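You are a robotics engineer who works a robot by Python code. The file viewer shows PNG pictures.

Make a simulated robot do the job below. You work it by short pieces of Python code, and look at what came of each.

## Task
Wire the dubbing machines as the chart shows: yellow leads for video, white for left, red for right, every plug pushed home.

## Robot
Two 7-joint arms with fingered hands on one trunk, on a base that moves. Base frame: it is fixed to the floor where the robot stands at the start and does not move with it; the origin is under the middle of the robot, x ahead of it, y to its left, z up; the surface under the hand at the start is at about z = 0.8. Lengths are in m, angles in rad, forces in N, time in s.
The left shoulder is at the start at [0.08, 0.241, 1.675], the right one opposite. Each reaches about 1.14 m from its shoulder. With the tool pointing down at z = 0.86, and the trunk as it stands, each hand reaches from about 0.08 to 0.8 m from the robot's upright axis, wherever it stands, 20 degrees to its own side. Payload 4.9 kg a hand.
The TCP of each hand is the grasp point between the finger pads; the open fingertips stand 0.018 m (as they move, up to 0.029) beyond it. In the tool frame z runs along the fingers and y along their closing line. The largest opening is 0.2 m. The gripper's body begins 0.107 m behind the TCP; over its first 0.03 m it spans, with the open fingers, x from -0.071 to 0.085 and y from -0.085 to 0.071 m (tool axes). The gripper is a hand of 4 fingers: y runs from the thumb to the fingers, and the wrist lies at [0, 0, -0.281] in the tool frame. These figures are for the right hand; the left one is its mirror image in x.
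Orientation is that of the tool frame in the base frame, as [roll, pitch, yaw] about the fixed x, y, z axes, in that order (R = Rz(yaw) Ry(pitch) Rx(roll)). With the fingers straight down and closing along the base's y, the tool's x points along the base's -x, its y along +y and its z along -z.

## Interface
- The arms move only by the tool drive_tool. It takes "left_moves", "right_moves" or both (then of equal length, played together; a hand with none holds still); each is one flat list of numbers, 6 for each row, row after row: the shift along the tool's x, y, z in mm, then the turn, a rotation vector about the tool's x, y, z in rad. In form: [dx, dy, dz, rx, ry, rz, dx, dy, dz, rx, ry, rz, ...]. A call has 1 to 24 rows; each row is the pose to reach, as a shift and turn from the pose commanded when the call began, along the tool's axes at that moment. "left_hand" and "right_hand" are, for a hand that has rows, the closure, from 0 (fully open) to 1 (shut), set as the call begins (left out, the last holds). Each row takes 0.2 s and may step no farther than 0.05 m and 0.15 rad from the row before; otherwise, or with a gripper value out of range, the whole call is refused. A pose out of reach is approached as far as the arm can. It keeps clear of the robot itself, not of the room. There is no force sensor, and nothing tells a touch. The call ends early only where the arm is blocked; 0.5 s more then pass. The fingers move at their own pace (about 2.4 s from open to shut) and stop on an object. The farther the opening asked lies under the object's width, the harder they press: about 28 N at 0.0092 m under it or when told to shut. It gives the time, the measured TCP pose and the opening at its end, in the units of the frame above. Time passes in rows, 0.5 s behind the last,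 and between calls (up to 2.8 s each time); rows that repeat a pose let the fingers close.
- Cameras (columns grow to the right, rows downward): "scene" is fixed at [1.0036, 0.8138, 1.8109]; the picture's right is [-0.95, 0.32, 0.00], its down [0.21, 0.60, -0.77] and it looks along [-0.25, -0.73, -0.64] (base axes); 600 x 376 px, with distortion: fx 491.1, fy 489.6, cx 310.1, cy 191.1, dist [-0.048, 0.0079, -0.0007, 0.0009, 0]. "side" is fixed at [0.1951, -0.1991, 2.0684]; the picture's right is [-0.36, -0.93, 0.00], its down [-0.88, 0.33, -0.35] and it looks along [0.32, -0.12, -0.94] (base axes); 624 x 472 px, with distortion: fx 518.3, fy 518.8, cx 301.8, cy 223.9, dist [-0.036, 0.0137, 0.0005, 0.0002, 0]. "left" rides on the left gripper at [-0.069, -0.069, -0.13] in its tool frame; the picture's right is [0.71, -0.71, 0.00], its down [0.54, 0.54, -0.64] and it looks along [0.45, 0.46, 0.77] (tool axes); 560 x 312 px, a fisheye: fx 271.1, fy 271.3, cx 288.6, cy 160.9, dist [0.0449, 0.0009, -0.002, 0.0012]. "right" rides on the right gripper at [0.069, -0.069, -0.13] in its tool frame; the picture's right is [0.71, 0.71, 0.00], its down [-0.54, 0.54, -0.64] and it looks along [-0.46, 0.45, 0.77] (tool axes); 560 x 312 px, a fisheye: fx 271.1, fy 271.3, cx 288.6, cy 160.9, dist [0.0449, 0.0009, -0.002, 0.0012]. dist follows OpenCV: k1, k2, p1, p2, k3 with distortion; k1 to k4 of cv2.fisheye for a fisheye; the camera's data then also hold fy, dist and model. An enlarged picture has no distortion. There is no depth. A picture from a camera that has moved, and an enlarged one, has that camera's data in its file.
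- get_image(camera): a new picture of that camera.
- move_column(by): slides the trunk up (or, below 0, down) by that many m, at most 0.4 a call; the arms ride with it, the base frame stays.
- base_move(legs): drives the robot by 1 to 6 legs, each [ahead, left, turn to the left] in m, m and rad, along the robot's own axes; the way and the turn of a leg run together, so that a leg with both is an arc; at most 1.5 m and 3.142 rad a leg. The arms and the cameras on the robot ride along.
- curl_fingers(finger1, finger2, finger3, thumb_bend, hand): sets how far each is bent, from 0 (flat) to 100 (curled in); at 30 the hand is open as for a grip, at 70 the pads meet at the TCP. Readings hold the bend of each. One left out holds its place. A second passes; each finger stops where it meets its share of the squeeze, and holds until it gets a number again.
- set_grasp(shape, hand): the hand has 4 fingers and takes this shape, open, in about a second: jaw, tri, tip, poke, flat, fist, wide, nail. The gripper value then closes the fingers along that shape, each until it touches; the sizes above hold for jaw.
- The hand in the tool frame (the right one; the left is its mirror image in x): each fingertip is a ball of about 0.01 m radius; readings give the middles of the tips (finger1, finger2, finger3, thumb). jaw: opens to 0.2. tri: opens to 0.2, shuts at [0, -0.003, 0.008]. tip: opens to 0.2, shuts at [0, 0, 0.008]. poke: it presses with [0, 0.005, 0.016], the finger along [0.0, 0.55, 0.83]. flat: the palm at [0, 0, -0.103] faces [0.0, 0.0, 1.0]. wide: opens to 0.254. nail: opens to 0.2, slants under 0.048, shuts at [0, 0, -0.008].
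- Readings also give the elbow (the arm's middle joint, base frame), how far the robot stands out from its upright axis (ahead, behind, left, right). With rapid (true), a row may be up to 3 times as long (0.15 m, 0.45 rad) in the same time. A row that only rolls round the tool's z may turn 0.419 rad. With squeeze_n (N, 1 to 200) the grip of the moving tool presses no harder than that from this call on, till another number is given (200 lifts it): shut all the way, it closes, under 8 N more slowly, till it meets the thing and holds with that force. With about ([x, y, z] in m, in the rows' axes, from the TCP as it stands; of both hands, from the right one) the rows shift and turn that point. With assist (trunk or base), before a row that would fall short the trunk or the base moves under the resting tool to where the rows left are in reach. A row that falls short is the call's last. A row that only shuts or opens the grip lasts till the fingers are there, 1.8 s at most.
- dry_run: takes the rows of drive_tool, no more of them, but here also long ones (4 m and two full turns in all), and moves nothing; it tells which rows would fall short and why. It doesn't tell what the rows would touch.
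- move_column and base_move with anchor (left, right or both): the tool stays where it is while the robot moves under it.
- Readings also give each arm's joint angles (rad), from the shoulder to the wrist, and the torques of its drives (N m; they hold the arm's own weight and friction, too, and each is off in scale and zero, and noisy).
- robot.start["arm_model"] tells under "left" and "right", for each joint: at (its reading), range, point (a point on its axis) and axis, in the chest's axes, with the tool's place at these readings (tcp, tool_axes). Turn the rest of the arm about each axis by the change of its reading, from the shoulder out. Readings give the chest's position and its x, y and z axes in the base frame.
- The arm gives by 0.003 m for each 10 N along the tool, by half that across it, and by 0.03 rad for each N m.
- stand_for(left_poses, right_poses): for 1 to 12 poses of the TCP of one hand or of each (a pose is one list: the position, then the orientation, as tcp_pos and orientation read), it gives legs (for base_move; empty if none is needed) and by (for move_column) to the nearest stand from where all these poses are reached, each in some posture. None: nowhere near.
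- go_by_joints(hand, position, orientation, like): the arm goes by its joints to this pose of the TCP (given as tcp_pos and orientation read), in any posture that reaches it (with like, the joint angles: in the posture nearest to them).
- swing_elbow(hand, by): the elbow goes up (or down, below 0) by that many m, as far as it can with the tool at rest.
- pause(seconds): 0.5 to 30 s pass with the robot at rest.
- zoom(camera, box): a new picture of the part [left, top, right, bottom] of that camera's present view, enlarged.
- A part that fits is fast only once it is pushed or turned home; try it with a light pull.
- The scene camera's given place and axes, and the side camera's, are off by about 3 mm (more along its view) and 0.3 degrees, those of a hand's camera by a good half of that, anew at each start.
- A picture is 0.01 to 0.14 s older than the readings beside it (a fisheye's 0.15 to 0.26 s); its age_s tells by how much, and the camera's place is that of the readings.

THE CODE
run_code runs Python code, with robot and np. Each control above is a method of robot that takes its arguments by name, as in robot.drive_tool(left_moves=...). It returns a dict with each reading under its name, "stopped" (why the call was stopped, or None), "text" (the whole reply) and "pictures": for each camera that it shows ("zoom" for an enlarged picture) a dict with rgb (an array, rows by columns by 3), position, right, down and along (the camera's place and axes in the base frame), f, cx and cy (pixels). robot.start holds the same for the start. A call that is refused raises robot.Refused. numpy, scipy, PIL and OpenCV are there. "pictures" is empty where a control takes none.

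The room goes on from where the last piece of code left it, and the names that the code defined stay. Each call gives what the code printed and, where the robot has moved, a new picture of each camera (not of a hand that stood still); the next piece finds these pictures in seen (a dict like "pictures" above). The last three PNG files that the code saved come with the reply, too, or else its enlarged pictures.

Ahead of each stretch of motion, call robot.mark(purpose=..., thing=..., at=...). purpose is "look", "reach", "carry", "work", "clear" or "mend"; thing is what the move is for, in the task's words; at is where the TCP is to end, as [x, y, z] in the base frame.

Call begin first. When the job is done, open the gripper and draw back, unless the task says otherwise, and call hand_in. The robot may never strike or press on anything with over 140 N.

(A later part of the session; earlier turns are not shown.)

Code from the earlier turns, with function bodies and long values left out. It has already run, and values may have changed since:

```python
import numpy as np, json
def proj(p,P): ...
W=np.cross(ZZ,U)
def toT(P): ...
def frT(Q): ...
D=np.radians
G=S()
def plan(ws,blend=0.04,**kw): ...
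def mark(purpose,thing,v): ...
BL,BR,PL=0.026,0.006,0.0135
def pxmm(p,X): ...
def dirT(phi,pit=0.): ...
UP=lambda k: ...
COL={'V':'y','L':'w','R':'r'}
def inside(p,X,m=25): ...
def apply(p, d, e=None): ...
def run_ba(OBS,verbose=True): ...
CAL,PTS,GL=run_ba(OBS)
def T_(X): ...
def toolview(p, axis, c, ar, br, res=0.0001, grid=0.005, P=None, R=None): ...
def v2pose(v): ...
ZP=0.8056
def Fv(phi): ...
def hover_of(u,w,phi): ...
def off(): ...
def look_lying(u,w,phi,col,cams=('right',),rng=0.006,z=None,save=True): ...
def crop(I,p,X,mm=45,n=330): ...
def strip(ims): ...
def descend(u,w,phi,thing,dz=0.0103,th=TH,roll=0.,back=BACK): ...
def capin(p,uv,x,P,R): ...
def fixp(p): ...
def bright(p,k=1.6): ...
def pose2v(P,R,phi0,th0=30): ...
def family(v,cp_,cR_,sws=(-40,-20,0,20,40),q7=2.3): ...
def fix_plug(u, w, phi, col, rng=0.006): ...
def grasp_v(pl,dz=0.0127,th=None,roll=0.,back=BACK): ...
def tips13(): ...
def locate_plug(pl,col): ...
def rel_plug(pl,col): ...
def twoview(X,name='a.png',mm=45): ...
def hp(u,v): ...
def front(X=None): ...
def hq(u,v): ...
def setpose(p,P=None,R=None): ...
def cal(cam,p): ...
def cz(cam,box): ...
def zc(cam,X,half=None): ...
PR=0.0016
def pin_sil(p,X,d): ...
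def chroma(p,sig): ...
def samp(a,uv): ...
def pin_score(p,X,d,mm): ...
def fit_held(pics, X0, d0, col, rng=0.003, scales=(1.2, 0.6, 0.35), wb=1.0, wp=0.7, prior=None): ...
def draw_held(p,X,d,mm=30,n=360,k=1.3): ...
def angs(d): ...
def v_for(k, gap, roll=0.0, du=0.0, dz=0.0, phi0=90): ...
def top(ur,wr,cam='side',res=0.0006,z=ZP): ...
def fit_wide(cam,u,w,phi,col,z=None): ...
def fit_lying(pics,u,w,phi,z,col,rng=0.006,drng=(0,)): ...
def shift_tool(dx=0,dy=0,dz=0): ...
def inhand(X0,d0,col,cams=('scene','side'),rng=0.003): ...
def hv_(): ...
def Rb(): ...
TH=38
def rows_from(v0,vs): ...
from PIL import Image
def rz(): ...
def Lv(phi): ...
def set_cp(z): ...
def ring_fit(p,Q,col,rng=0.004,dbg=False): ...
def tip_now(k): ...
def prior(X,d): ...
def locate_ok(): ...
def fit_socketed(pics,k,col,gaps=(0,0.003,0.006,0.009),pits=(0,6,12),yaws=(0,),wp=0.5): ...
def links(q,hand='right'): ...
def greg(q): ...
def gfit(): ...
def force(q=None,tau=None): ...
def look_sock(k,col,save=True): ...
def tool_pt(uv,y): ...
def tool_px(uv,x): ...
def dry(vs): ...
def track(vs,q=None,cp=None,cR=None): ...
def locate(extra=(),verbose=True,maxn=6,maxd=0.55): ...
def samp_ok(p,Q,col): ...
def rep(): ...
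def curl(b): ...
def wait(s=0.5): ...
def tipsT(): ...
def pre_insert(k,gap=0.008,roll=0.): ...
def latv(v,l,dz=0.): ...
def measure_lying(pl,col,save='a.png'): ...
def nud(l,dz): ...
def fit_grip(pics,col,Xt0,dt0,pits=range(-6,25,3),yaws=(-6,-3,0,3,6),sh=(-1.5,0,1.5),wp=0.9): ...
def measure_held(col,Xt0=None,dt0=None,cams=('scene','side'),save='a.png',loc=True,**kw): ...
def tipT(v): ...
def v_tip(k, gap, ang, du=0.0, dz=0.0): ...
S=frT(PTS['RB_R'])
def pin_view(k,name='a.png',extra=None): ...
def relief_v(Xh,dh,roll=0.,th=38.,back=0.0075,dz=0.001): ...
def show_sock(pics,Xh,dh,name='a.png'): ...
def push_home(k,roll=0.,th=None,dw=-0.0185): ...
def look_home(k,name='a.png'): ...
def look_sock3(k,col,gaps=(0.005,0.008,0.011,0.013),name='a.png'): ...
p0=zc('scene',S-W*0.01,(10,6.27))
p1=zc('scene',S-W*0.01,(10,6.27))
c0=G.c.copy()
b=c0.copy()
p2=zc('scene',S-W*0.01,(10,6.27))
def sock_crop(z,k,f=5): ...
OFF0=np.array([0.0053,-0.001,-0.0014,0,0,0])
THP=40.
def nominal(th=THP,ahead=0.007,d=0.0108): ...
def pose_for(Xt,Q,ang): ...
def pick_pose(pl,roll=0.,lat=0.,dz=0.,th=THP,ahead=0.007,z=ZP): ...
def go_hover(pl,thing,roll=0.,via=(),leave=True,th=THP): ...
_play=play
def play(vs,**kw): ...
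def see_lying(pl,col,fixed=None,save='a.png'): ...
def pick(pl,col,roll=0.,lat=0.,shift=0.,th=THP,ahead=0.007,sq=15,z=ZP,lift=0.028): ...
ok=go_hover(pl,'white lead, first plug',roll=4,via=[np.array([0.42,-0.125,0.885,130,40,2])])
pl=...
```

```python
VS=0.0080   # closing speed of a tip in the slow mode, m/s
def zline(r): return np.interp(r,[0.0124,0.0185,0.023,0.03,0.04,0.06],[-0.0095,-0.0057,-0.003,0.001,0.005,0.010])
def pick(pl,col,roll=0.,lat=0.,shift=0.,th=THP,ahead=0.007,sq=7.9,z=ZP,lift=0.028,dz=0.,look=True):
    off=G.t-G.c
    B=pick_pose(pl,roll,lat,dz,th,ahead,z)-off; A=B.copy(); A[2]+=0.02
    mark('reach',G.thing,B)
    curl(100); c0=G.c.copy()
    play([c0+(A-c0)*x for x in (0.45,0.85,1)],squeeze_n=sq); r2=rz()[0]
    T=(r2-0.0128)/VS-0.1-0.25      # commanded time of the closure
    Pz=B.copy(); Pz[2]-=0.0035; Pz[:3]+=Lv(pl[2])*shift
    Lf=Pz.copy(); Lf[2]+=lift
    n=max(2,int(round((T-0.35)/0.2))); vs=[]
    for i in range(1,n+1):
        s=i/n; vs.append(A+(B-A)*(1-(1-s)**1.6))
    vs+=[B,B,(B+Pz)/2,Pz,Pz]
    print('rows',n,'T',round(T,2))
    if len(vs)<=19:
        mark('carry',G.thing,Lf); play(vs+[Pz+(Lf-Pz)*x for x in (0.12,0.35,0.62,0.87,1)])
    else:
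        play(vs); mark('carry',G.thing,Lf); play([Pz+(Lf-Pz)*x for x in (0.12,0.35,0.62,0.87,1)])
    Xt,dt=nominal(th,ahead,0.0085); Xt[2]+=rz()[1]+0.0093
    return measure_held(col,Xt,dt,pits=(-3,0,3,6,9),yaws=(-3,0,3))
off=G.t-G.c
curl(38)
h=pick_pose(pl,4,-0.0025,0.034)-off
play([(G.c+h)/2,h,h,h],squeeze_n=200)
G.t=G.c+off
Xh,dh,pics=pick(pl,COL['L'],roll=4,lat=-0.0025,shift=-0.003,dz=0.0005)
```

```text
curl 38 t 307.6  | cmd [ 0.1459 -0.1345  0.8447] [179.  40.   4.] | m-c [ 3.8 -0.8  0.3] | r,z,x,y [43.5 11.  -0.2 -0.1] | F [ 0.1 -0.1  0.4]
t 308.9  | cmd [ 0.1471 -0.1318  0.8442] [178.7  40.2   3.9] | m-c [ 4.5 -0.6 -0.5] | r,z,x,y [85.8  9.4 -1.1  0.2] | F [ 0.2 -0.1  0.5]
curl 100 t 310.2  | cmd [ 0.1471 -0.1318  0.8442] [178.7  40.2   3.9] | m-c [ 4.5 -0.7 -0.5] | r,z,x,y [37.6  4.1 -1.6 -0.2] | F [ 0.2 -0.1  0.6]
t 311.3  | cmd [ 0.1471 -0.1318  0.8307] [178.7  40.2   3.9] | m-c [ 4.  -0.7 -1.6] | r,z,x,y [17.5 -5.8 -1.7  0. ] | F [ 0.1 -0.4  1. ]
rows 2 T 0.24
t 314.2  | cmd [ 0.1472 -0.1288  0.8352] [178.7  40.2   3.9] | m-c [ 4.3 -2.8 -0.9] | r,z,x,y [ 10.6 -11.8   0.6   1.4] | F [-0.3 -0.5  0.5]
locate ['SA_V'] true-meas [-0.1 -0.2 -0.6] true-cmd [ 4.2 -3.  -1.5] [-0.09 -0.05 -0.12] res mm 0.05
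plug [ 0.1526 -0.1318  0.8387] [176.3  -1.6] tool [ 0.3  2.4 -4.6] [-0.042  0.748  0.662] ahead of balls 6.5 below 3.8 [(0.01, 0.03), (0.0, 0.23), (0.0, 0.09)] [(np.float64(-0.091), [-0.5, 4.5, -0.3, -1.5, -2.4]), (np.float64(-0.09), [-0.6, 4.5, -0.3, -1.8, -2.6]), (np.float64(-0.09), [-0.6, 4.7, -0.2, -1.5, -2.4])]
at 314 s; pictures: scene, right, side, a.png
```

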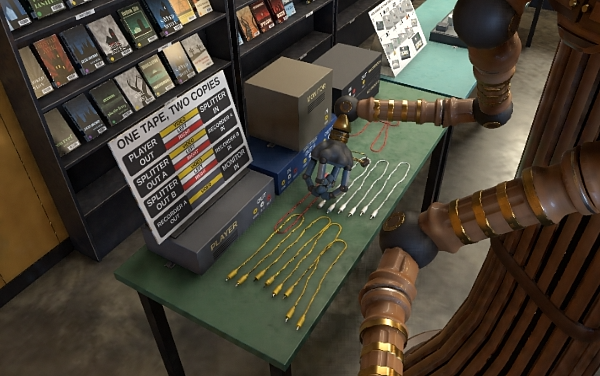

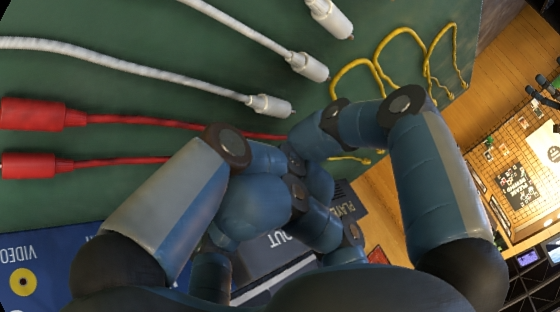

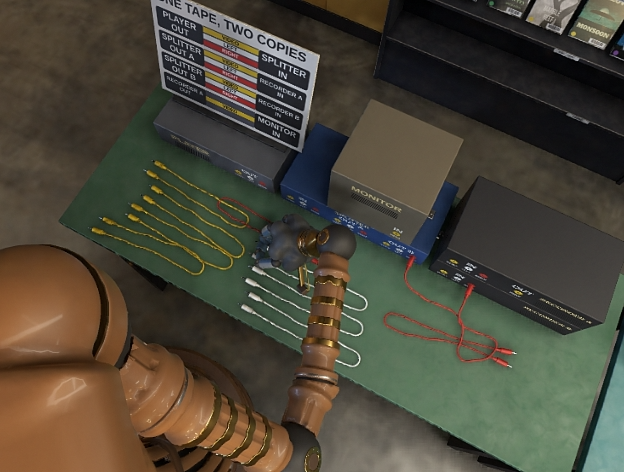

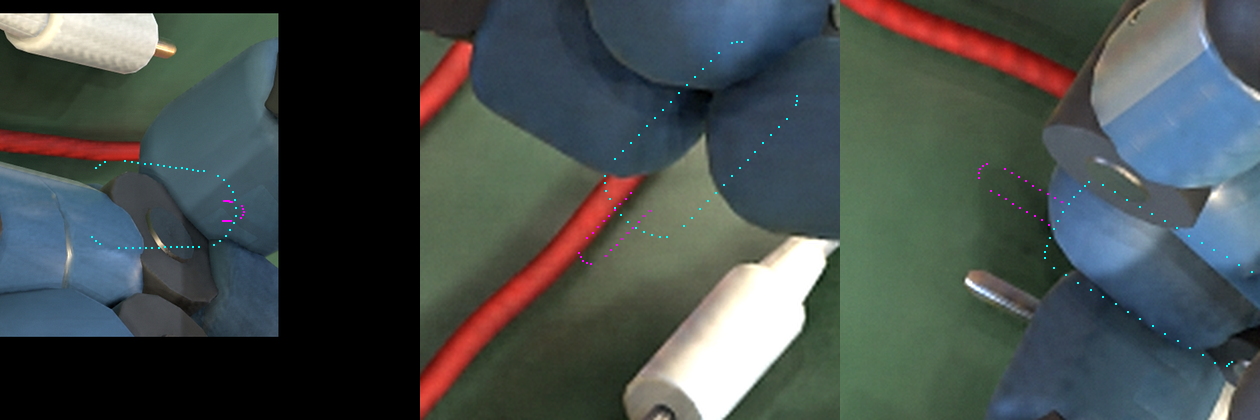

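```python
pl2=fix_plug(*pl,COL['L'],rng=0.003)
pl=see_lying(pl2 if pl2 is not None else pl,COL['L'],fixed=pl2 is not None)
```

```text
plug [([0.1497, -0.1352, 179.1098], 0.07), ([0.1502, -0.1355, 178.9579], 0.39)]
locate ['SA_V'] true-meas [-0.1 -0.2 -0.6] true-cmd [ 4.2 -3.  -1.5] [-0.09 -0.05 -0.12] res mm 0.05
hand-cam plug [  0.1494  -0.1358 178.5886] 0.72 vs given mm [-0.9 -0.1] -0.3
at 314 s; pictures: a.png
```

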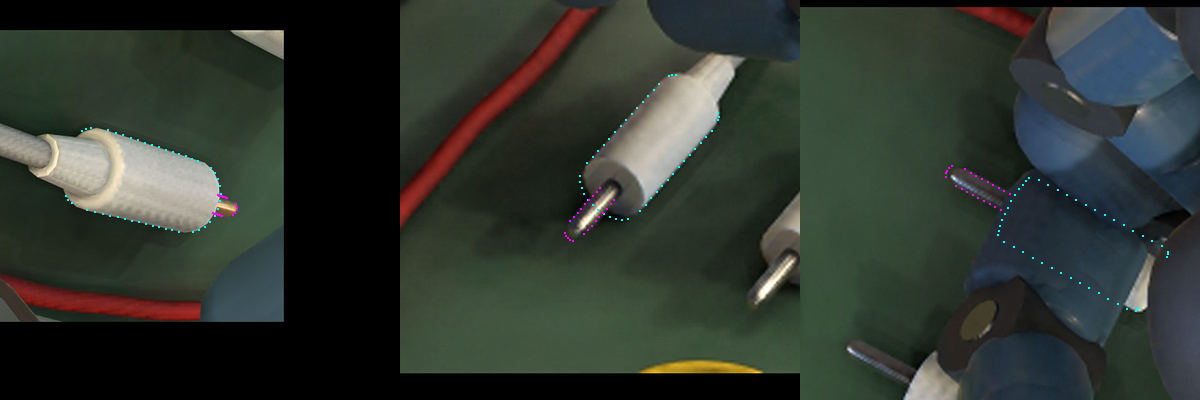

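```python
def pick(pl,col,roll=0.,lat=0.,shift=0.,th=THP,ahead=0.007,sq=14,z=ZP,lift=0.028,dz=0.,off=None,close=True,press=0.0035):
    off=(G.t-G.c) if off is None else off
    off=off.copy(); off[:3]=0.6*off[:3]+0.4*np.clip(off[:3],OFF0[:3]-[0.001,0.0003,0.0003],OFF0[:3]+0.0003)
    Bt=pick_pose(pl,roll,lat,dz,th,ahead,z); A=Bt-off; A[2]+=0.0065
    mark('reach',G.thing,Bt-off)
    if close: curl(100)
    play(plan([A],vmax=0.012),squeeze_n=4)
    if rz()[0]>0.0125: print('not closed yet'); wait(0.5)
    locate(); off=G.t-G.c
    B=Bt-off
    curl(30)
    play([B])
    curl(100)
    Pz=B.copy(); Pz[2]-=press; Pz[:3]+=Lv(pl[2])*shift
    Lf=Pz.copy(); Lf[2]+=lift
    mark('carry',G.thing,Lf)
    play([B,Pz,Pz]+[Pz+(Lf-Pz)*x for x in (0.12,0.35,0.62,0.87,1)],squeeze_n=sq)
    Xt,dt=nominal(th,ahead,0.0085); Xt[2]+=rz()[1]+0.0093
    return measure_held(col,Xt,dt,pits=(-3,0,3,6,9),yaws=(-3,0,3))
pl=np.array([0.1499,-0.1357,178.8])
Xh,dh,pics=pick(pl,COL['L'],roll=4,lat=-0.002,shift=-0.003,close=False)
```

```text
t 315.6  | cmd [ 0.1467 -0.1312  0.8173] [178.9  40.    4.1] | m-c [ 3.8 -1.1 -1. ] | r,z,x,y [ 10.6 -11.    0.6   0.8] | F [ 0.6 -0.2  0.8]
locate ['P_R', 'P_L'] true-meas [-0.  -0.1 -0.5] true-cmd [ 3.8 -1.1 -1.4] [ 0.37  0.19 -0.15] res mm 0.05
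curl 30 t 316.9  | cmd [ 0.1467 -0.1312  0.8173] [178.9  40.    4.1] | m-c [ 3.8 -1.1 -0.8] | r,z,x,y [19.6 -5.3  0.1  0.1] | F [0.2 0.  0.4]
t 317.7  | cmd [ 0.1472 -0.1323  0.8107] [178.4  39.8   4.2] | m-c [ 4.6 -2.9  0.5] | r,z,x,y [22.5 -2.8 -1.5  1.6] | F [-0.2  0.5 -5.7]
curl 100 t 319.1  | cmd [ 0.1472 -0.1323  0.8107] [178.4  39.8   4.2] | m-c [ 4.7 -2.4 -0.1] | r,z,x,y [17.2 -5.2  2.3  1. ] | F [-0.1 -0.1 -2.6]
t 321.2  | cmd [ 0.1472 -0.1293  0.8352] [178.4  39.8   4.2] | m-c [ 5.4 -1.   0.1] | r,z,x,y [13.8 -8.1  6.1  1.4] | F [-0.3 -0.1  0.3]
locate ['SA_V'] true-meas [-0.2 -0.2 -0.7] true-cmd [ 5.2 -1.2 -0.6] [ 0.14  0.07 -0.  ] res mm 0.05
plug [ 0.1518 -0.1368  0.8316] [176.7  -8.1] tool [ 6.1 -1.9  2.9] [-0.042  0.671  0.74 ] ahead of balls 6.7 below 8.8 [(0.02, -0.01), (0.05, 0.02), (0.0, 0.06)] [(np.float64(-0.038), [-1.3, -1.2, -0.0, -7.8, -2.4]), (np.float64(-0.035), [0.7, -0.9, -0.1, 0.2, 0.5]), (np.float64(-0.035), [0.1, -0.8, 0.0, -1.2, -0.6])]
at 321 s; pictures: scene, right, side, a.png
```

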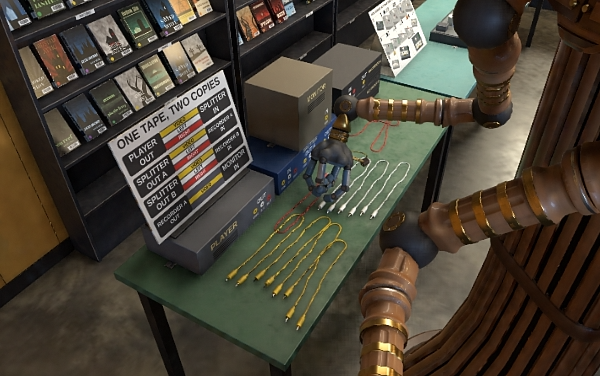

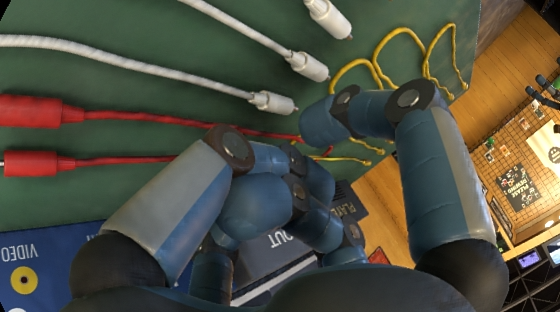

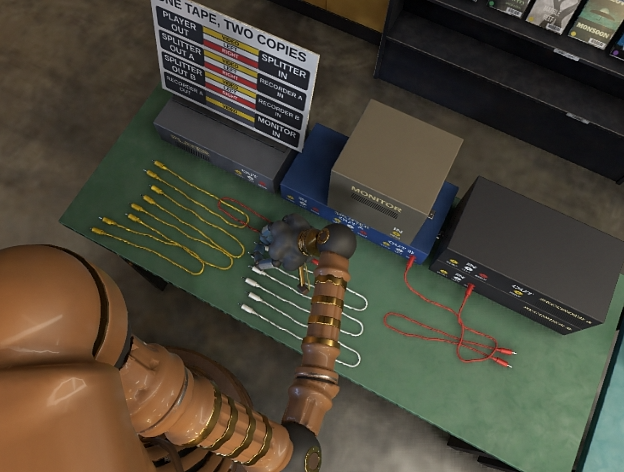

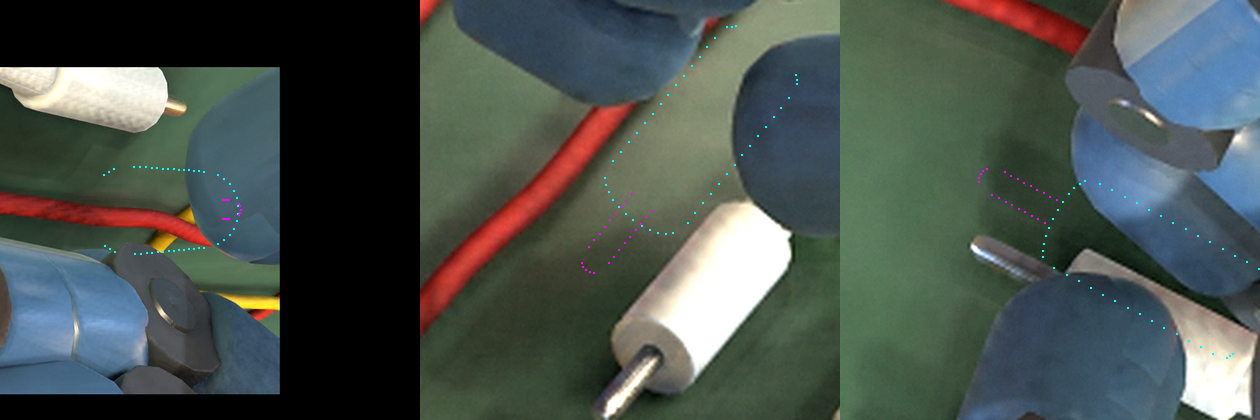

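```python
def finish_pick(pl,col,Bt,off,shift=0.,th=THP,ahead=0.007,sq=14,lift=0.028,press=0.0035,speed=0.0047):
    # fingers are closing at squeeze 1; the hand is some 8 mm over the grasp pose
    B=Bt-off; c0=G.c.copy(); r=rz()[0]
    n=int(np.clip(round(((r-0.0168)/speed-0.35)/0.2),1,16))
    play([c0+(B-c0)*x for x in np.linspace(0,1,n+1)[1:]]); r=rz()[0]
    if r>0.0185: wait(0.5)
    Pz=B.copy(); Pz[2]-=press; Pz[:3]+=Lv(pl[2])*shift
    Lf=Pz.copy(); Lf[2]+=lift; up=[Pz+(Lf-Pz)*x for x in (0.12,0.35,0.62,0.87,1)]
    mark('carry',G.thing,Lf)
    if r>0.0142: play([B,Pz,Pz]+up,squeeze_n=sq)
    else:
        play([Pz],squeeze_n=12); curl(100); play(up)
    Xt,dt=nominal(th,ahead,0.0085); Xt[2]+=rz()[1]+0.0093
    return measure_held(col,Xt,dt,pits=(-3,0,3,6,9),yaws=(-3,0,3))
x=see_lying(pl,COL['L'],save=None); pl=np.array([x[0],x[1],x[2]])
Bt=pick_pose(pl,4.5,-0.002,0.0,THP,0.007); off=np.r_[0.0042,-0.0013,-0.0013,(G.t-G.c)[3:]]
A=Bt-off; A[2]+=0.011
mark('mend',G.thing,Bt-off)
curl(100)
play(plan([A],vmax=0.012),squeeze_n=4)
locate(); off=G.t-G.c
curl(30)
A=Bt-off; A[2]+=0.009
play([A],squeeze_n=1)
curl(100)
Xh,dh,pics=finish_pick(pl,COL['L'],Bt,off,shift=-0.003)
```

```text
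locate ['SA_V'] true-meas [-0.2 -0.2 -0.7] true-cmd [ 5.2 -1.2 -0.6] [ 0.14  0.07 -0.  ] res mm 0.05
hand-cam plug [  0.1493  -0.1368 179.4697] 0.69 vs given mm [-0.6 -1.1] 0.7
curl 100 t 322.5  | cmd [ 0.1472 -0.1293  0.8352] [178.4  39.8   4.2] | m-c [ 5.2 -1.  -0.1] | r,z,x,y [  8.6 -11.3   0.3   0.6] | F [ 0.  -0.1  0.5]
t 323.7  | cmd [ 0.1462 -0.1332  0.8216] [179.3  39.9   4.5] | m-c [ 4.1 -2.2 -1.1] | r,z,x,y [  8.6 -10.    0.7   0.3] | F [0.5 0.1 0.5]
locate ['P_R', 'P_L'] true-meas [ 0.3  0.3 -0.1] true-cmd [ 4.4 -1.9 -1.2] [-0.15 -0.18 -0.32] res mm 0.07
curl 30 t 325.0  | cmd [ 0.1462 -0.1332  0.8216] [179.3  39.9   4.5] | m-c [ 4.1 -2.2 -1. ] | r,z,x,y [16.8 -3.8 -0.5  0.6] | F [ 0.2 -0.1  0.5]
t 325.7  | cmd [ 0.1459 -0.1327  0.8194] [179.6  40.2   4.8] | m-c [ 2.5 -1.5 -2.2] | r,z,x,y [20.4 -1.2  0.9  0.5] | F [0.3 0.4 0.3]
curl 100 t 327.0  | cmd [ 0.1459 -0.1327  0.8194] [179.6  40.2   4.8] | m-c [ 2.5 -1.5 -2.1] | r,z,x,y [16.2 -4.   0.6 -0.2] | F [0.2 0.  0.6]
t 327.7  | cmd [ 0.1459 -0.1327  0.8104] [179.6  40.2   4.8] | m-c [ 5.1 -1.1 -1.8] | r,z,x,y [13.4 -5.6  0.8  0.7] | F [ 0.7 -0.1 -0.2]
t 328.6  | cmd [ 0.146  -0.1297  0.8069] [179.6  40.2   4.8] | m-c [ 5.2 -1.2  0.7] | r,z,x,y [12.8 -6.   0.5  1.2] | F [-0.6  0.2 -5.6]
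curl 100 t 329.5  | cmd [ 0.146  -0.1297  0.8069] [179.6  40.2   4.8] | m-c [ 5.4 -1.3  1.2] | r,z,x,y [11.6 -4.7  1.   1.7] | F [-1.   0.5 -6. ]
t 330.8  | cmd [ 0.146  -0.1297  0.8349] [179.6  40.2   4.8] | m-c [ 5.3 -3.2 -0.7] | r,z,x,y [12.5 -4.9  1.6  0.2] | F [-0.3 -0.3  0.2]
locate ['SA_V'] true-meas [-0.4 -0.4 -1.8] true-cmd [ 4.9 -3.6 -2.6] [ 0.11  0.13 -0.12] res mm 0.1
plug [ 0.1502 -0.1349  0.8277] [177.4   5.8] tool [ 1.3 -2.6  4.1] [-0.032  0.825  0.564] ahead of balls 2.9 below 8.9 [(0.19, -0.01), (0.08, 0.4), (0.05, 0.37)] [(np.float64(-0.332), [-3.2, -0.1, -0.3, 5.6, -1.8]), (np.float64(-0.332), [-3.2, -0.1, -0.3, 5.6, -1.9]), (np.float64(-0.332), [-3.2, -0.1, -0.3, 5.8, -1.8])]
at 331 s; pictures: scene, right, side, a.png
```

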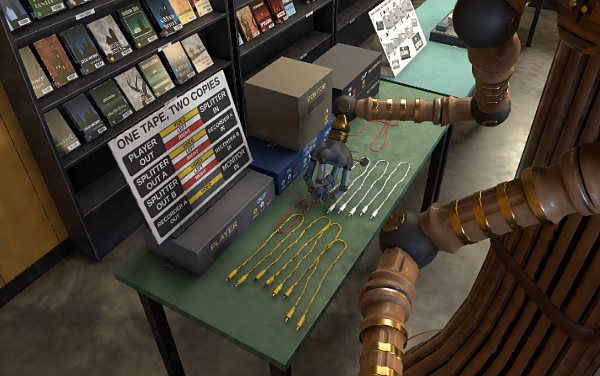

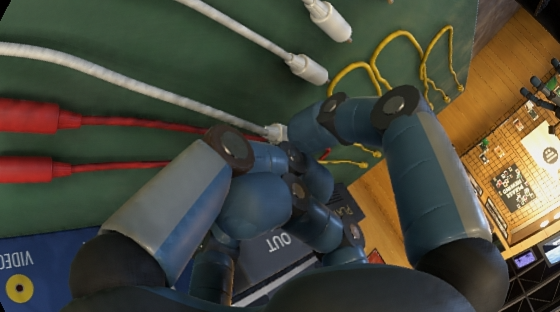

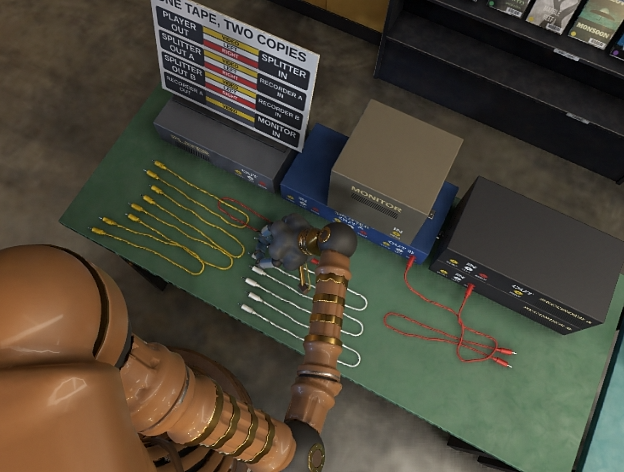

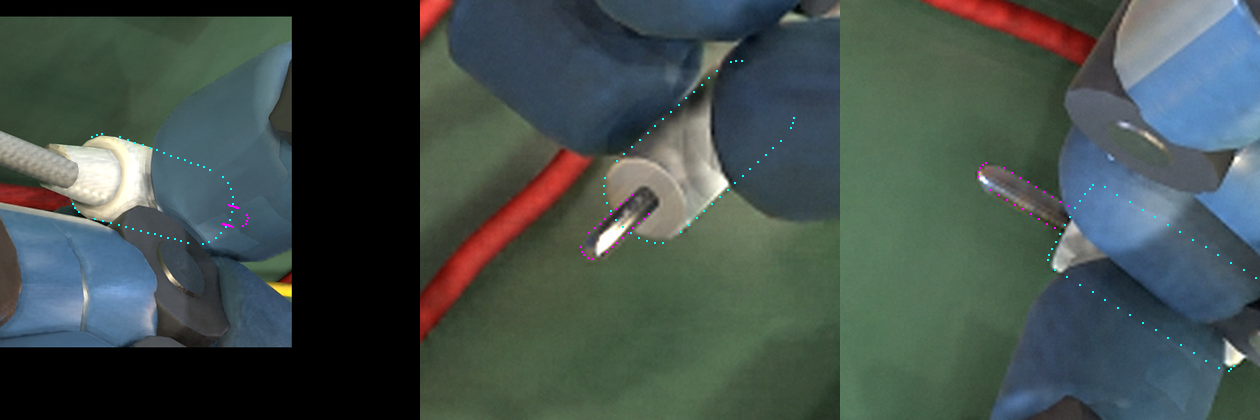

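```python
import inspect, types
names=[n for n,v in globals().items() if isinstance(v,types.FunctionType)]
print(len(names))
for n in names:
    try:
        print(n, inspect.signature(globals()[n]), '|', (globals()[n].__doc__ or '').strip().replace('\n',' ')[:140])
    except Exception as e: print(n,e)
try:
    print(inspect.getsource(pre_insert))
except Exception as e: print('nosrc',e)
print([k for k in vars(G).keys()] if hasattr(G,'__dict__') else G)
from PIL import Image
Image.fromarray(robot.get_image(camera='side')['pictures']['side']['rgb']).save('a.png')
```

```text
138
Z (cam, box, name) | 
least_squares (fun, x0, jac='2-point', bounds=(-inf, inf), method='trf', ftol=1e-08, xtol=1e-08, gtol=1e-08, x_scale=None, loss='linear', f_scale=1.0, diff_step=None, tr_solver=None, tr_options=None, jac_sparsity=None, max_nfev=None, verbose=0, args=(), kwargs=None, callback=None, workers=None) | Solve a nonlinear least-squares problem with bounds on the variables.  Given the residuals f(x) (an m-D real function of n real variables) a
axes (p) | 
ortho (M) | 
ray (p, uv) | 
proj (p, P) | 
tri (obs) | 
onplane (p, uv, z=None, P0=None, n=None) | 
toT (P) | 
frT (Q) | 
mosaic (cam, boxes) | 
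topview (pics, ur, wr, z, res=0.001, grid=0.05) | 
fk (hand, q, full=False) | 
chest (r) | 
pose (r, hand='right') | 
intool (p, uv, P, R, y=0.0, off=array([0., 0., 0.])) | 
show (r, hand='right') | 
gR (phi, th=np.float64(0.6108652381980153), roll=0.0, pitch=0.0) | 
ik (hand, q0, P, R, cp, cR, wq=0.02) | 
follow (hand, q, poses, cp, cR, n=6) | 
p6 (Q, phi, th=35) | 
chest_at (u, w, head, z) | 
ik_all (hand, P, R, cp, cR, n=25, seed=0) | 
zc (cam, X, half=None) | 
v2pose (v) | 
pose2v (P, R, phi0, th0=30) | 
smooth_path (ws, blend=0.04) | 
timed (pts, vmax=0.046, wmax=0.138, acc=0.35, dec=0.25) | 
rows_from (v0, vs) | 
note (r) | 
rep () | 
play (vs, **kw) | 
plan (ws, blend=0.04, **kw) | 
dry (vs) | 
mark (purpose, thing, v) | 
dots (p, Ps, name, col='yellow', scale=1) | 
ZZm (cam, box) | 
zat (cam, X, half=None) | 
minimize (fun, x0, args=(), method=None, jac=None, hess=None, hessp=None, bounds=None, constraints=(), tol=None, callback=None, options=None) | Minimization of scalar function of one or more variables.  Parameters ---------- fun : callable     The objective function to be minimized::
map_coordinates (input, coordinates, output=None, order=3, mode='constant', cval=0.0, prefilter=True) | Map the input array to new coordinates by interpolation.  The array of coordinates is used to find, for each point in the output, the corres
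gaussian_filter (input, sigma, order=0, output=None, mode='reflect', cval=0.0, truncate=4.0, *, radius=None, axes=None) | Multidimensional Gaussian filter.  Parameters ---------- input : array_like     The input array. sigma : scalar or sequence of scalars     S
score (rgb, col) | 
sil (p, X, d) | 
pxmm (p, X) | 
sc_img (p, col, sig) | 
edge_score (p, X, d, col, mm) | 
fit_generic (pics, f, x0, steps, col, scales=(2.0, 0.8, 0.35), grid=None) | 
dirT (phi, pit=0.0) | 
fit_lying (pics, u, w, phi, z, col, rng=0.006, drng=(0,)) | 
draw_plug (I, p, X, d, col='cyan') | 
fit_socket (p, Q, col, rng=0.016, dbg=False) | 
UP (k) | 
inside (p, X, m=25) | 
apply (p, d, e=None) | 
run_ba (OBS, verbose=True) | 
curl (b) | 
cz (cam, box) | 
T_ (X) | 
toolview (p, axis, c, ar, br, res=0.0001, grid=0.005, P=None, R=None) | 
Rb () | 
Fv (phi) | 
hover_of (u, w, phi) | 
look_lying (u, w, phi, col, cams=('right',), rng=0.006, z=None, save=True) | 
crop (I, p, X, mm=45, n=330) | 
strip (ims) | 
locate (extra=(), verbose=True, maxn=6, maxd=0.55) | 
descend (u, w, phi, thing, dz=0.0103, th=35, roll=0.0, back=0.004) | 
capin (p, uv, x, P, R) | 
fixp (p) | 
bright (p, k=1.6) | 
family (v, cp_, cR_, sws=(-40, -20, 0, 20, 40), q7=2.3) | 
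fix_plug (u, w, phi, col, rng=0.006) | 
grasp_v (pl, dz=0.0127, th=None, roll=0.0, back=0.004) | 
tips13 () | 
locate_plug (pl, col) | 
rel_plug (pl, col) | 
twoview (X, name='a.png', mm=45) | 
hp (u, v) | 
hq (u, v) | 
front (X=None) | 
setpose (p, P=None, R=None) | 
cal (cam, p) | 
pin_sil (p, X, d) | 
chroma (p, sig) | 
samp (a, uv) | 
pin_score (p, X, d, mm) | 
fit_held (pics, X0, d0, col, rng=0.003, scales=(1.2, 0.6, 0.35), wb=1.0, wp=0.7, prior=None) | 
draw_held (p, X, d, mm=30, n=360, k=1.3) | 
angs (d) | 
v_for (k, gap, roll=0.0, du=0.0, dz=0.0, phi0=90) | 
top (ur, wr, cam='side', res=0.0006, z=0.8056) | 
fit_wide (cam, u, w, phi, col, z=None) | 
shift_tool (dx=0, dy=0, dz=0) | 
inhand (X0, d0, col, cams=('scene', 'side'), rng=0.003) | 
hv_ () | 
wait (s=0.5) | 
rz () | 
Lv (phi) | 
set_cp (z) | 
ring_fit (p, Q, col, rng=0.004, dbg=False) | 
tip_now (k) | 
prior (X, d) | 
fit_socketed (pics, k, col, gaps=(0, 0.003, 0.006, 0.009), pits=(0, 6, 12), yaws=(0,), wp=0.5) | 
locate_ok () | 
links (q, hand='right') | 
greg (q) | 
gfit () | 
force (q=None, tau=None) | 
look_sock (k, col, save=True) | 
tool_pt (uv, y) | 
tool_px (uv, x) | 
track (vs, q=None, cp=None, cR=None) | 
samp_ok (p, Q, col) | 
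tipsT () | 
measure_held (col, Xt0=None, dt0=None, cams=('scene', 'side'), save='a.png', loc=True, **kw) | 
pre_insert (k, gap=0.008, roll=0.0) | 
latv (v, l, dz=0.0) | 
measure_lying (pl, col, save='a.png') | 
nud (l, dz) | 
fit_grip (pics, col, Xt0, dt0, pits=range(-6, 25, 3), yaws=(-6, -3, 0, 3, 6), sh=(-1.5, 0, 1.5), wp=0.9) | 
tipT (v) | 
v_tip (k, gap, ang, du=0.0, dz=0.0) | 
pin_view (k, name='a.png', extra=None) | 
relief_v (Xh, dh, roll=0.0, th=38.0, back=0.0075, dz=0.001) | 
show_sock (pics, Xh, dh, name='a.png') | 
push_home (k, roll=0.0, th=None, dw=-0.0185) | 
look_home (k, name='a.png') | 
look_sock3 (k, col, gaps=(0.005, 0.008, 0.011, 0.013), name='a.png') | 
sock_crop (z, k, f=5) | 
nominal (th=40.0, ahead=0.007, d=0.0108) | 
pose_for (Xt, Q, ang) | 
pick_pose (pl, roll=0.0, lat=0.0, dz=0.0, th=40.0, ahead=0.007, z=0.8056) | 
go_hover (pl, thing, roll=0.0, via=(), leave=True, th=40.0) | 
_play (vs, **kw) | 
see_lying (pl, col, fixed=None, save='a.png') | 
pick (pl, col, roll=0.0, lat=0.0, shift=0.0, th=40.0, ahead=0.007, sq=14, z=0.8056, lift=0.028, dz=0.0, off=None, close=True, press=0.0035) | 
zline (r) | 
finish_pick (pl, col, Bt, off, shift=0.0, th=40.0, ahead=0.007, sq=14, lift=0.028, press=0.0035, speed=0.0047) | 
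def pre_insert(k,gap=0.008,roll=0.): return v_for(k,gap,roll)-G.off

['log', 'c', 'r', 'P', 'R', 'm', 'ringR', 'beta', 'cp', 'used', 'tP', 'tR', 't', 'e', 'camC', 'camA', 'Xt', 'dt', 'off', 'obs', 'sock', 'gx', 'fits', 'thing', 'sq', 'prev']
at 331 s; pictures: a.png
```

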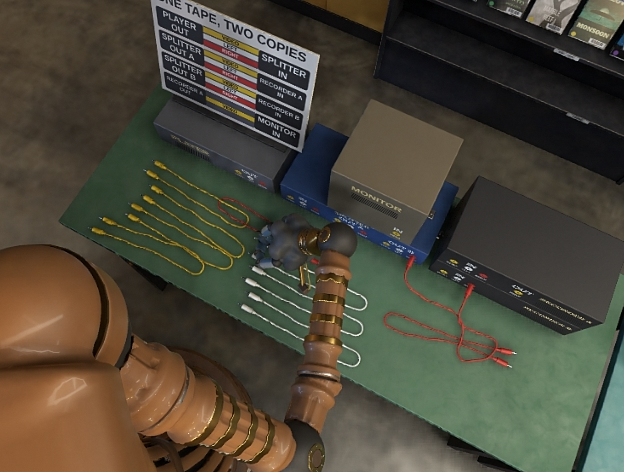

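```python
Image.new('RGB',(8,8)).save('a.png')
```

```text
at 331 s; pictures: a.png
```

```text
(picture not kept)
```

```python
Image.new('RGB',(8,8)).save('a.png')
```

```text
at 331 s; pictures: a.png
```

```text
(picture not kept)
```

```python
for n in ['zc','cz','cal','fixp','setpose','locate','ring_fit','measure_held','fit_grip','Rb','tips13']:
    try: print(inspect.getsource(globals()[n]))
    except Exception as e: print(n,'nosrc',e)
print(BL,BR,PL,PR,TH,THP,OFF0,G.off,COL, G.beta)
rep()
measure_held(COL['W'] if 'W' in COL else 'white',G.Xt,G.dt,cams=('scene','side'),pits=(-3,0,3),yaws=(-3,0,3))
```

```text
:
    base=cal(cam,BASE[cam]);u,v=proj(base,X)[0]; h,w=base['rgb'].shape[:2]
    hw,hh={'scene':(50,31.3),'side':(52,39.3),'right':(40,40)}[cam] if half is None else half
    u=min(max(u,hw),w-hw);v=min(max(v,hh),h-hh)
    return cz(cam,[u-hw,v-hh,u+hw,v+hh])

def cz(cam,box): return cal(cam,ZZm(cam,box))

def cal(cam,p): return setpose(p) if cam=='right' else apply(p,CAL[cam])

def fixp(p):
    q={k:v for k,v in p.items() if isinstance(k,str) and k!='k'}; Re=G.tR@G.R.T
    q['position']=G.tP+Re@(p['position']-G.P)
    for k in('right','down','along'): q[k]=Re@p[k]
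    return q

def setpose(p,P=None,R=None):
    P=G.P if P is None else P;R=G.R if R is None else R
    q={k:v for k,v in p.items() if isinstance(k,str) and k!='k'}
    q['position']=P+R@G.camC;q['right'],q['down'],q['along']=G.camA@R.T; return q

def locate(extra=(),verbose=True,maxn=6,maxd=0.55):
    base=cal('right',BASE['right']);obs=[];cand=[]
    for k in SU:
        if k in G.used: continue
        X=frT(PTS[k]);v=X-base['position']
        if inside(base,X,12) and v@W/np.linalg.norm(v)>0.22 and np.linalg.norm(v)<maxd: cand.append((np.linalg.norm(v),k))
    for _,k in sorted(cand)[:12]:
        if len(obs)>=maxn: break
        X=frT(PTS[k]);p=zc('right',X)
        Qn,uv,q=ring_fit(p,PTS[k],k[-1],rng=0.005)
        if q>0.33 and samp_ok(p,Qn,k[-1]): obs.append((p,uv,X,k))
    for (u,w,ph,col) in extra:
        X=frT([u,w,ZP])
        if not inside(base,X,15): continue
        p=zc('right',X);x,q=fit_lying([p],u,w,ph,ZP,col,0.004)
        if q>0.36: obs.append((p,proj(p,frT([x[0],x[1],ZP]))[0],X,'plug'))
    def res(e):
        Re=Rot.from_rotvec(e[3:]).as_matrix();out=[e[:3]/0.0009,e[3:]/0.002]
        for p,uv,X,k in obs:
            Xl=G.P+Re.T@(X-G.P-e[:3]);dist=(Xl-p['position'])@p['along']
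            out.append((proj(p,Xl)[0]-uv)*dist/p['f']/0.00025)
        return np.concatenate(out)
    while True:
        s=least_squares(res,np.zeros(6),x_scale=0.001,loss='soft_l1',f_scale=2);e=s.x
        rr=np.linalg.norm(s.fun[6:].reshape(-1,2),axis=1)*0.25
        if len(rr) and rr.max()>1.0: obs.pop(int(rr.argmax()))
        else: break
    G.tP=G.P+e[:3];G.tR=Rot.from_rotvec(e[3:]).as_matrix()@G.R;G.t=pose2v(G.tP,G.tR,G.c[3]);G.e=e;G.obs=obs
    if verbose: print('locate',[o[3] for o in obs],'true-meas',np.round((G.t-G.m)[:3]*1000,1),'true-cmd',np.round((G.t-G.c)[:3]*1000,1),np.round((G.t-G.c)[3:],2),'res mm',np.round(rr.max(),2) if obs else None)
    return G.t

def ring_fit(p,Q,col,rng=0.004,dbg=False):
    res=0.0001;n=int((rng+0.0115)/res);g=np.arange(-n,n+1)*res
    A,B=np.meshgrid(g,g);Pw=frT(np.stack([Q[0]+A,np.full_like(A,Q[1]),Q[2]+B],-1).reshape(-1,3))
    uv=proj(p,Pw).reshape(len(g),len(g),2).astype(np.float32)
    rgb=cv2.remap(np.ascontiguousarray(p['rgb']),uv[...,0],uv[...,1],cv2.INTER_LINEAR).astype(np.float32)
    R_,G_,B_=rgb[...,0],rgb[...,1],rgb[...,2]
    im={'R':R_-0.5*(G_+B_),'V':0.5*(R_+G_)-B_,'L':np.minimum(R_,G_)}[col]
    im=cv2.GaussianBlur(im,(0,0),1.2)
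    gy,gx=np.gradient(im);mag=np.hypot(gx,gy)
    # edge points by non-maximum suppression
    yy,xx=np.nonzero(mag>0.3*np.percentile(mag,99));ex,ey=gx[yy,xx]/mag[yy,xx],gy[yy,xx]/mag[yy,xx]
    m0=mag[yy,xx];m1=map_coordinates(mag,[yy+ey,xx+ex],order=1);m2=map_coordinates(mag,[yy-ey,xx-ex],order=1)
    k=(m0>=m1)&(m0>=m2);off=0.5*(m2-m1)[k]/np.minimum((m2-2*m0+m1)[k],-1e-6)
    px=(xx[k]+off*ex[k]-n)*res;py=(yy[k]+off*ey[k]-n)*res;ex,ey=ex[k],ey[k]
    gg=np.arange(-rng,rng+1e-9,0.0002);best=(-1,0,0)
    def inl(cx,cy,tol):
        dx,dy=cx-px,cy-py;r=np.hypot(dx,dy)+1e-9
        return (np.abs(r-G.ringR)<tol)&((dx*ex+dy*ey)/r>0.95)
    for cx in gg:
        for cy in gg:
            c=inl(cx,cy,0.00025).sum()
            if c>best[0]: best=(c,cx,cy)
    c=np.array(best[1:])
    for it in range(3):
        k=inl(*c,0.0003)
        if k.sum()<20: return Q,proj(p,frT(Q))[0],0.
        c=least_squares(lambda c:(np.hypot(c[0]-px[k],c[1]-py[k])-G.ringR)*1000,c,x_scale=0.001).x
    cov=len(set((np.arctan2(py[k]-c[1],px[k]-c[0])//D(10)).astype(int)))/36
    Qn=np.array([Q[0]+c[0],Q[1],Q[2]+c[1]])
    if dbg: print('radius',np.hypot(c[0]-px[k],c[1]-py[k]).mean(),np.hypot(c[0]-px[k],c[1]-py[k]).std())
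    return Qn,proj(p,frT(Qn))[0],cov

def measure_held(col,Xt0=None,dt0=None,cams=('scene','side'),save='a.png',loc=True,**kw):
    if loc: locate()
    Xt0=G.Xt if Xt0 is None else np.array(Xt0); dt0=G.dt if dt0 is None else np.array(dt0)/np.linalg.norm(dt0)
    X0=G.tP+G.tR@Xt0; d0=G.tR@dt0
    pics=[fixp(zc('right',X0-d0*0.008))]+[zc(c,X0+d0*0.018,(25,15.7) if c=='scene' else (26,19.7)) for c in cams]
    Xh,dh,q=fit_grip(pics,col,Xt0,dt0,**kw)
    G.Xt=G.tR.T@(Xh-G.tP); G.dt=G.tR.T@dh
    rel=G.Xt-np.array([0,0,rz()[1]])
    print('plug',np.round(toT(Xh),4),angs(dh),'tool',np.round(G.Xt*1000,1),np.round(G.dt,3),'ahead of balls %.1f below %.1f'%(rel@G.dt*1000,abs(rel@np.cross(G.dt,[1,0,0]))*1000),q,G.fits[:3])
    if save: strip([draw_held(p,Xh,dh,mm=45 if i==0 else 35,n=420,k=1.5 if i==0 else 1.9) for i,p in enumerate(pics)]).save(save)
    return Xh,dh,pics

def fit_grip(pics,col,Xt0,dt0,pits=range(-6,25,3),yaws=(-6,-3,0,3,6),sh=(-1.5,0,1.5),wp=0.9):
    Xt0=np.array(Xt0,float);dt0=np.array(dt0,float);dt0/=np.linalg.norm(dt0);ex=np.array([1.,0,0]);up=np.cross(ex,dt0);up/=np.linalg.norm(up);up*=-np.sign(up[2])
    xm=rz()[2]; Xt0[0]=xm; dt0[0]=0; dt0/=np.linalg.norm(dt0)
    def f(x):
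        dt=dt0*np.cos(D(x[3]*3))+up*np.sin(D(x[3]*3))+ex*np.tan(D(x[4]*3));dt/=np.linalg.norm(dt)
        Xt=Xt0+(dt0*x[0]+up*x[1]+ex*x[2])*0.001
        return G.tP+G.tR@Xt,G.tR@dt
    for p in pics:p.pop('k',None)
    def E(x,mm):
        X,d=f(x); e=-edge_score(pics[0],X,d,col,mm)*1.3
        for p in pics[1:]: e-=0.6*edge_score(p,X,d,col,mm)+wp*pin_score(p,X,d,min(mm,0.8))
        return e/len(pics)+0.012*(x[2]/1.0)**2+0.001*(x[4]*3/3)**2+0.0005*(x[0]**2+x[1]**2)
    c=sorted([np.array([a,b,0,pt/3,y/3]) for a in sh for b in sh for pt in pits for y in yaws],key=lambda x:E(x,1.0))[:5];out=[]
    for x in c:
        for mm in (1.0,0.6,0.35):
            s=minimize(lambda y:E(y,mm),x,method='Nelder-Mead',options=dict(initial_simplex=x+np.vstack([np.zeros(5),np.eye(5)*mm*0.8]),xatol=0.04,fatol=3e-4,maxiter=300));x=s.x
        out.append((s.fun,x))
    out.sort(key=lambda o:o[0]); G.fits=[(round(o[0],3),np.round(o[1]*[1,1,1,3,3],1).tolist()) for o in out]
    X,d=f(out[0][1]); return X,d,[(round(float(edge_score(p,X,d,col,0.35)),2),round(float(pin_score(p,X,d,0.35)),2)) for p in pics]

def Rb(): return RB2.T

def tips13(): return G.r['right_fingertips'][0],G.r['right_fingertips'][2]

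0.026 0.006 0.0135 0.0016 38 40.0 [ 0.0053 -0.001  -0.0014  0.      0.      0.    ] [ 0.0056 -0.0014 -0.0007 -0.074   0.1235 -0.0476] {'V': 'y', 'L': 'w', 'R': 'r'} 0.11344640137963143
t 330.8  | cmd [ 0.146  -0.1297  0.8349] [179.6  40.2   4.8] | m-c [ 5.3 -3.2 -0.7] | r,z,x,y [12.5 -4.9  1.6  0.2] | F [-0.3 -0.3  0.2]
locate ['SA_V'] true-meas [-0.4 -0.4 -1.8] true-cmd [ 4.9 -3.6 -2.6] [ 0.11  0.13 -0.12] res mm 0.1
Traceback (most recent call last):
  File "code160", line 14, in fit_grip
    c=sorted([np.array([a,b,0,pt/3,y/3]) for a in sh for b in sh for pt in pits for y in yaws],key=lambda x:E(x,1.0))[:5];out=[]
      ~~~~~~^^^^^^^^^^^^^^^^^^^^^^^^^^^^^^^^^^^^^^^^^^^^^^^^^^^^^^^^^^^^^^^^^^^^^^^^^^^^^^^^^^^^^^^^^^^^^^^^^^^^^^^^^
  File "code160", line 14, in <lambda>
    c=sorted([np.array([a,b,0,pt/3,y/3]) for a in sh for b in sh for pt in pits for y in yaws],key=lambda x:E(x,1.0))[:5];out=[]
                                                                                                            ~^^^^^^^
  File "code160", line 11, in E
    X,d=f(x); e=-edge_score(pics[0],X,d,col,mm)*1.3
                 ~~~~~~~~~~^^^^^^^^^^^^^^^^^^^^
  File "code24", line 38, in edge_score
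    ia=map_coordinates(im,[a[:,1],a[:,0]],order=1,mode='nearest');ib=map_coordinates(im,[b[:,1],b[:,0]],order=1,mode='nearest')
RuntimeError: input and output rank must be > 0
at 331 s; pictures: 1420_zoom.png, 1421_zoom.png, 1422_zoom.png
```

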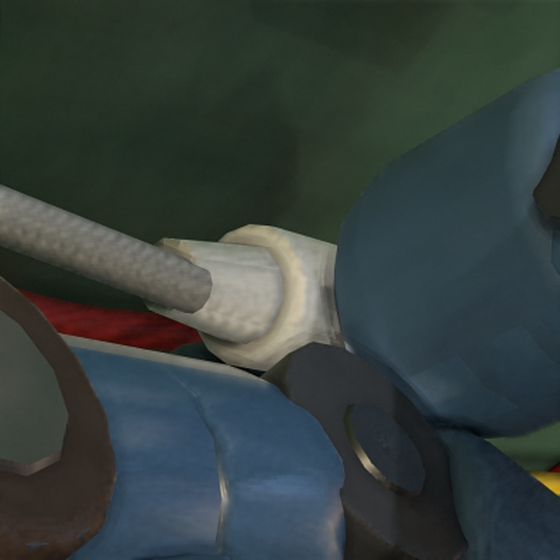

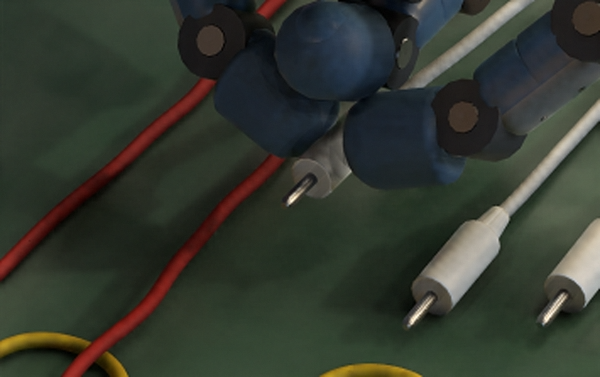

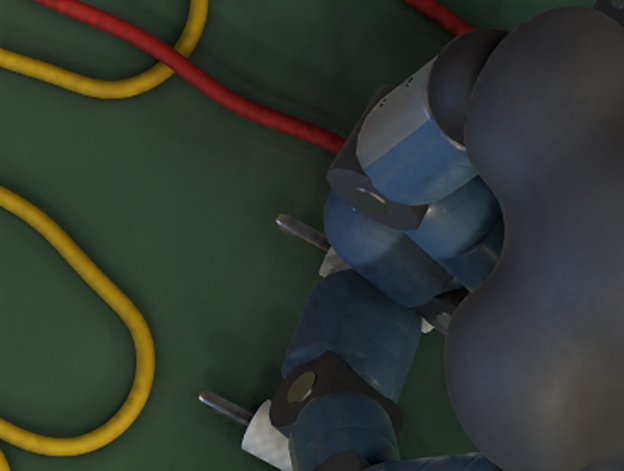

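```python
I=top((-0.3,0.9),(-0.36,0.05),res=0.001)
I.save('a.png') if hasattr(I,'save') else Image.fromarray(I).save('a.png')
Xh,dh,_=measure_held('w',G.Xt,G.dt,pits=(-3,0,3),yaws=(-3,0,3),save='b.png')
```

```text
locate ['SA_V'] true-meas [-0.4 -0.4 -1.8] true-cmd [ 4.9 -3.6 -2.6] [ 0.11  0.13 -0.12] res mm 0.1
plug [ 0.1502 -0.1349  0.8276] [177.2   5.6] tool [ 1.2 -2.7  4.1] [-0.035  0.824  0.566] ahead of balls 2.9 below 9.0 [(0.19, -0.01), (0.1, 0.41), (0.05, 0.4)] [(np.float64(-0.353), [-0.0, -0.0, -0.3, -0.1, -2.0]), (np.float64(-0.353), [-0.0, -0.0, -0.3, -0.2, -2.0]), (np.float64(-0.353), [-0.0, -0.0, -0.3, -0.2, -2.1])]
at 331 s; pictures: a.png, b.png
```

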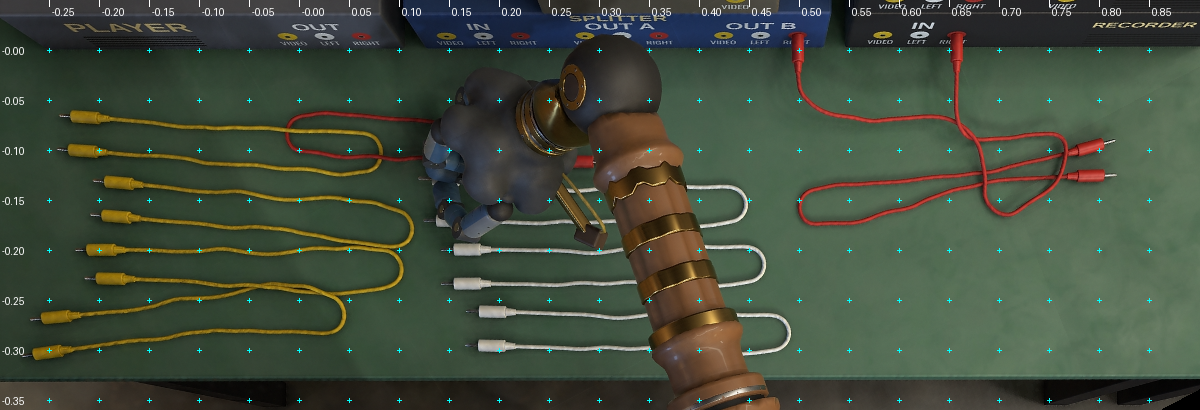

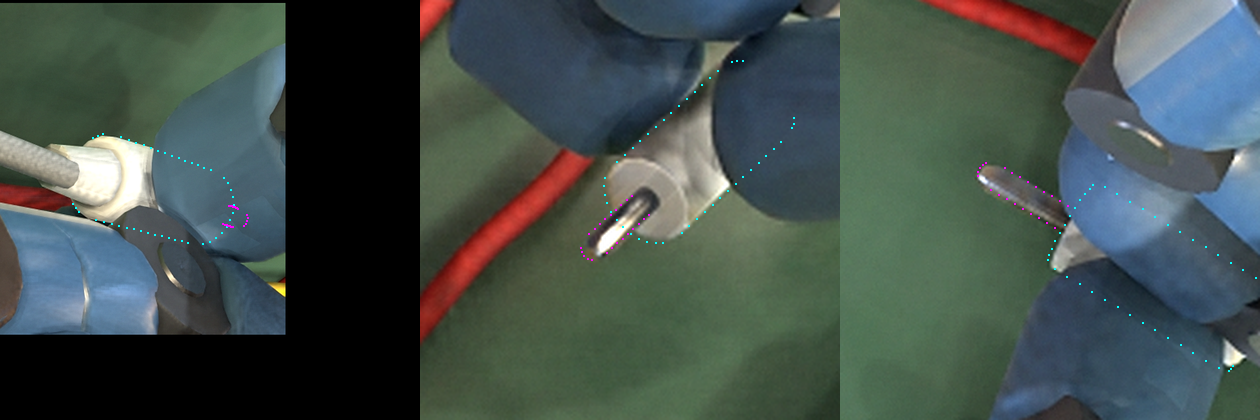

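```python
G.off=OFF0.copy()
k='RB_L'; ROLL=-18
pre=pre_insert(k,0.012,ROLL); print(np.round(pre,4))
a=G.c.copy(); a[:3]+=[0.02,0.005,0.05]; a[3]=170
b=np.array([0.40,-0.10,0.90,115,37,-8])
c=pre.copy(); c[:3]+=[-0.01,-0.035,0.02]
vs=plan([a,b,c,pre],blend=0.06,vmax=0.04); print(len(vs))
if dry(vs):
    mark('carry',G.thing,pre); play(vs)
    Xh,dh,_=measure_held('w',pits=(-3,0,3,6),yaws=(-3,0,3)); tip_now(k)
```

```text
[  0.609   -0.0331   0.842   92.1233  33.8341 -18.    ]
18
every row is in reach
t 334.9  | cmd [ 0.609  -0.0331  0.842 ] [ 92.1  33.8 -18. ] | m-c [ 5.1 -1.5 -1.9] | r,z,x,y [10.4 -5.8  1.2 -0.2] | F [0.4 0.1 0.1]
locate ['RA_V', 'SB_L', 'RA_R'] true-meas [ 0.4  0.1 -1. ] true-cmd [ 5.5 -1.4 -2.9] [ 0.31  0.18 -0.06] res mm 0.18
plug [ 0.616  -0.0342  0.8315] [87.6 -3.1] tool [ 0.9 -4.1  6.5] [-0.064  0.782  0.62 ] ahead of balls 4.4 below 12.2 [(0.04, -0.01), (0.0, 0.11), (-0.01, 0.24)] [(np.float64(-0.113), [0.2, -2.8, -0.2, -3.9, -3.7]), (np.float64(-0.112), [1.9, 3.0, 0.0, -7.7, 2.9]), (np.float64(-0.112), [1.9, 3.0, -0.0, -7.7, 3.0])]
tip-socket mm [  2.5 -12.2  -5.5] [87.6 -3.1]
at 335 s; pictures: scene, right, side, a.png
```

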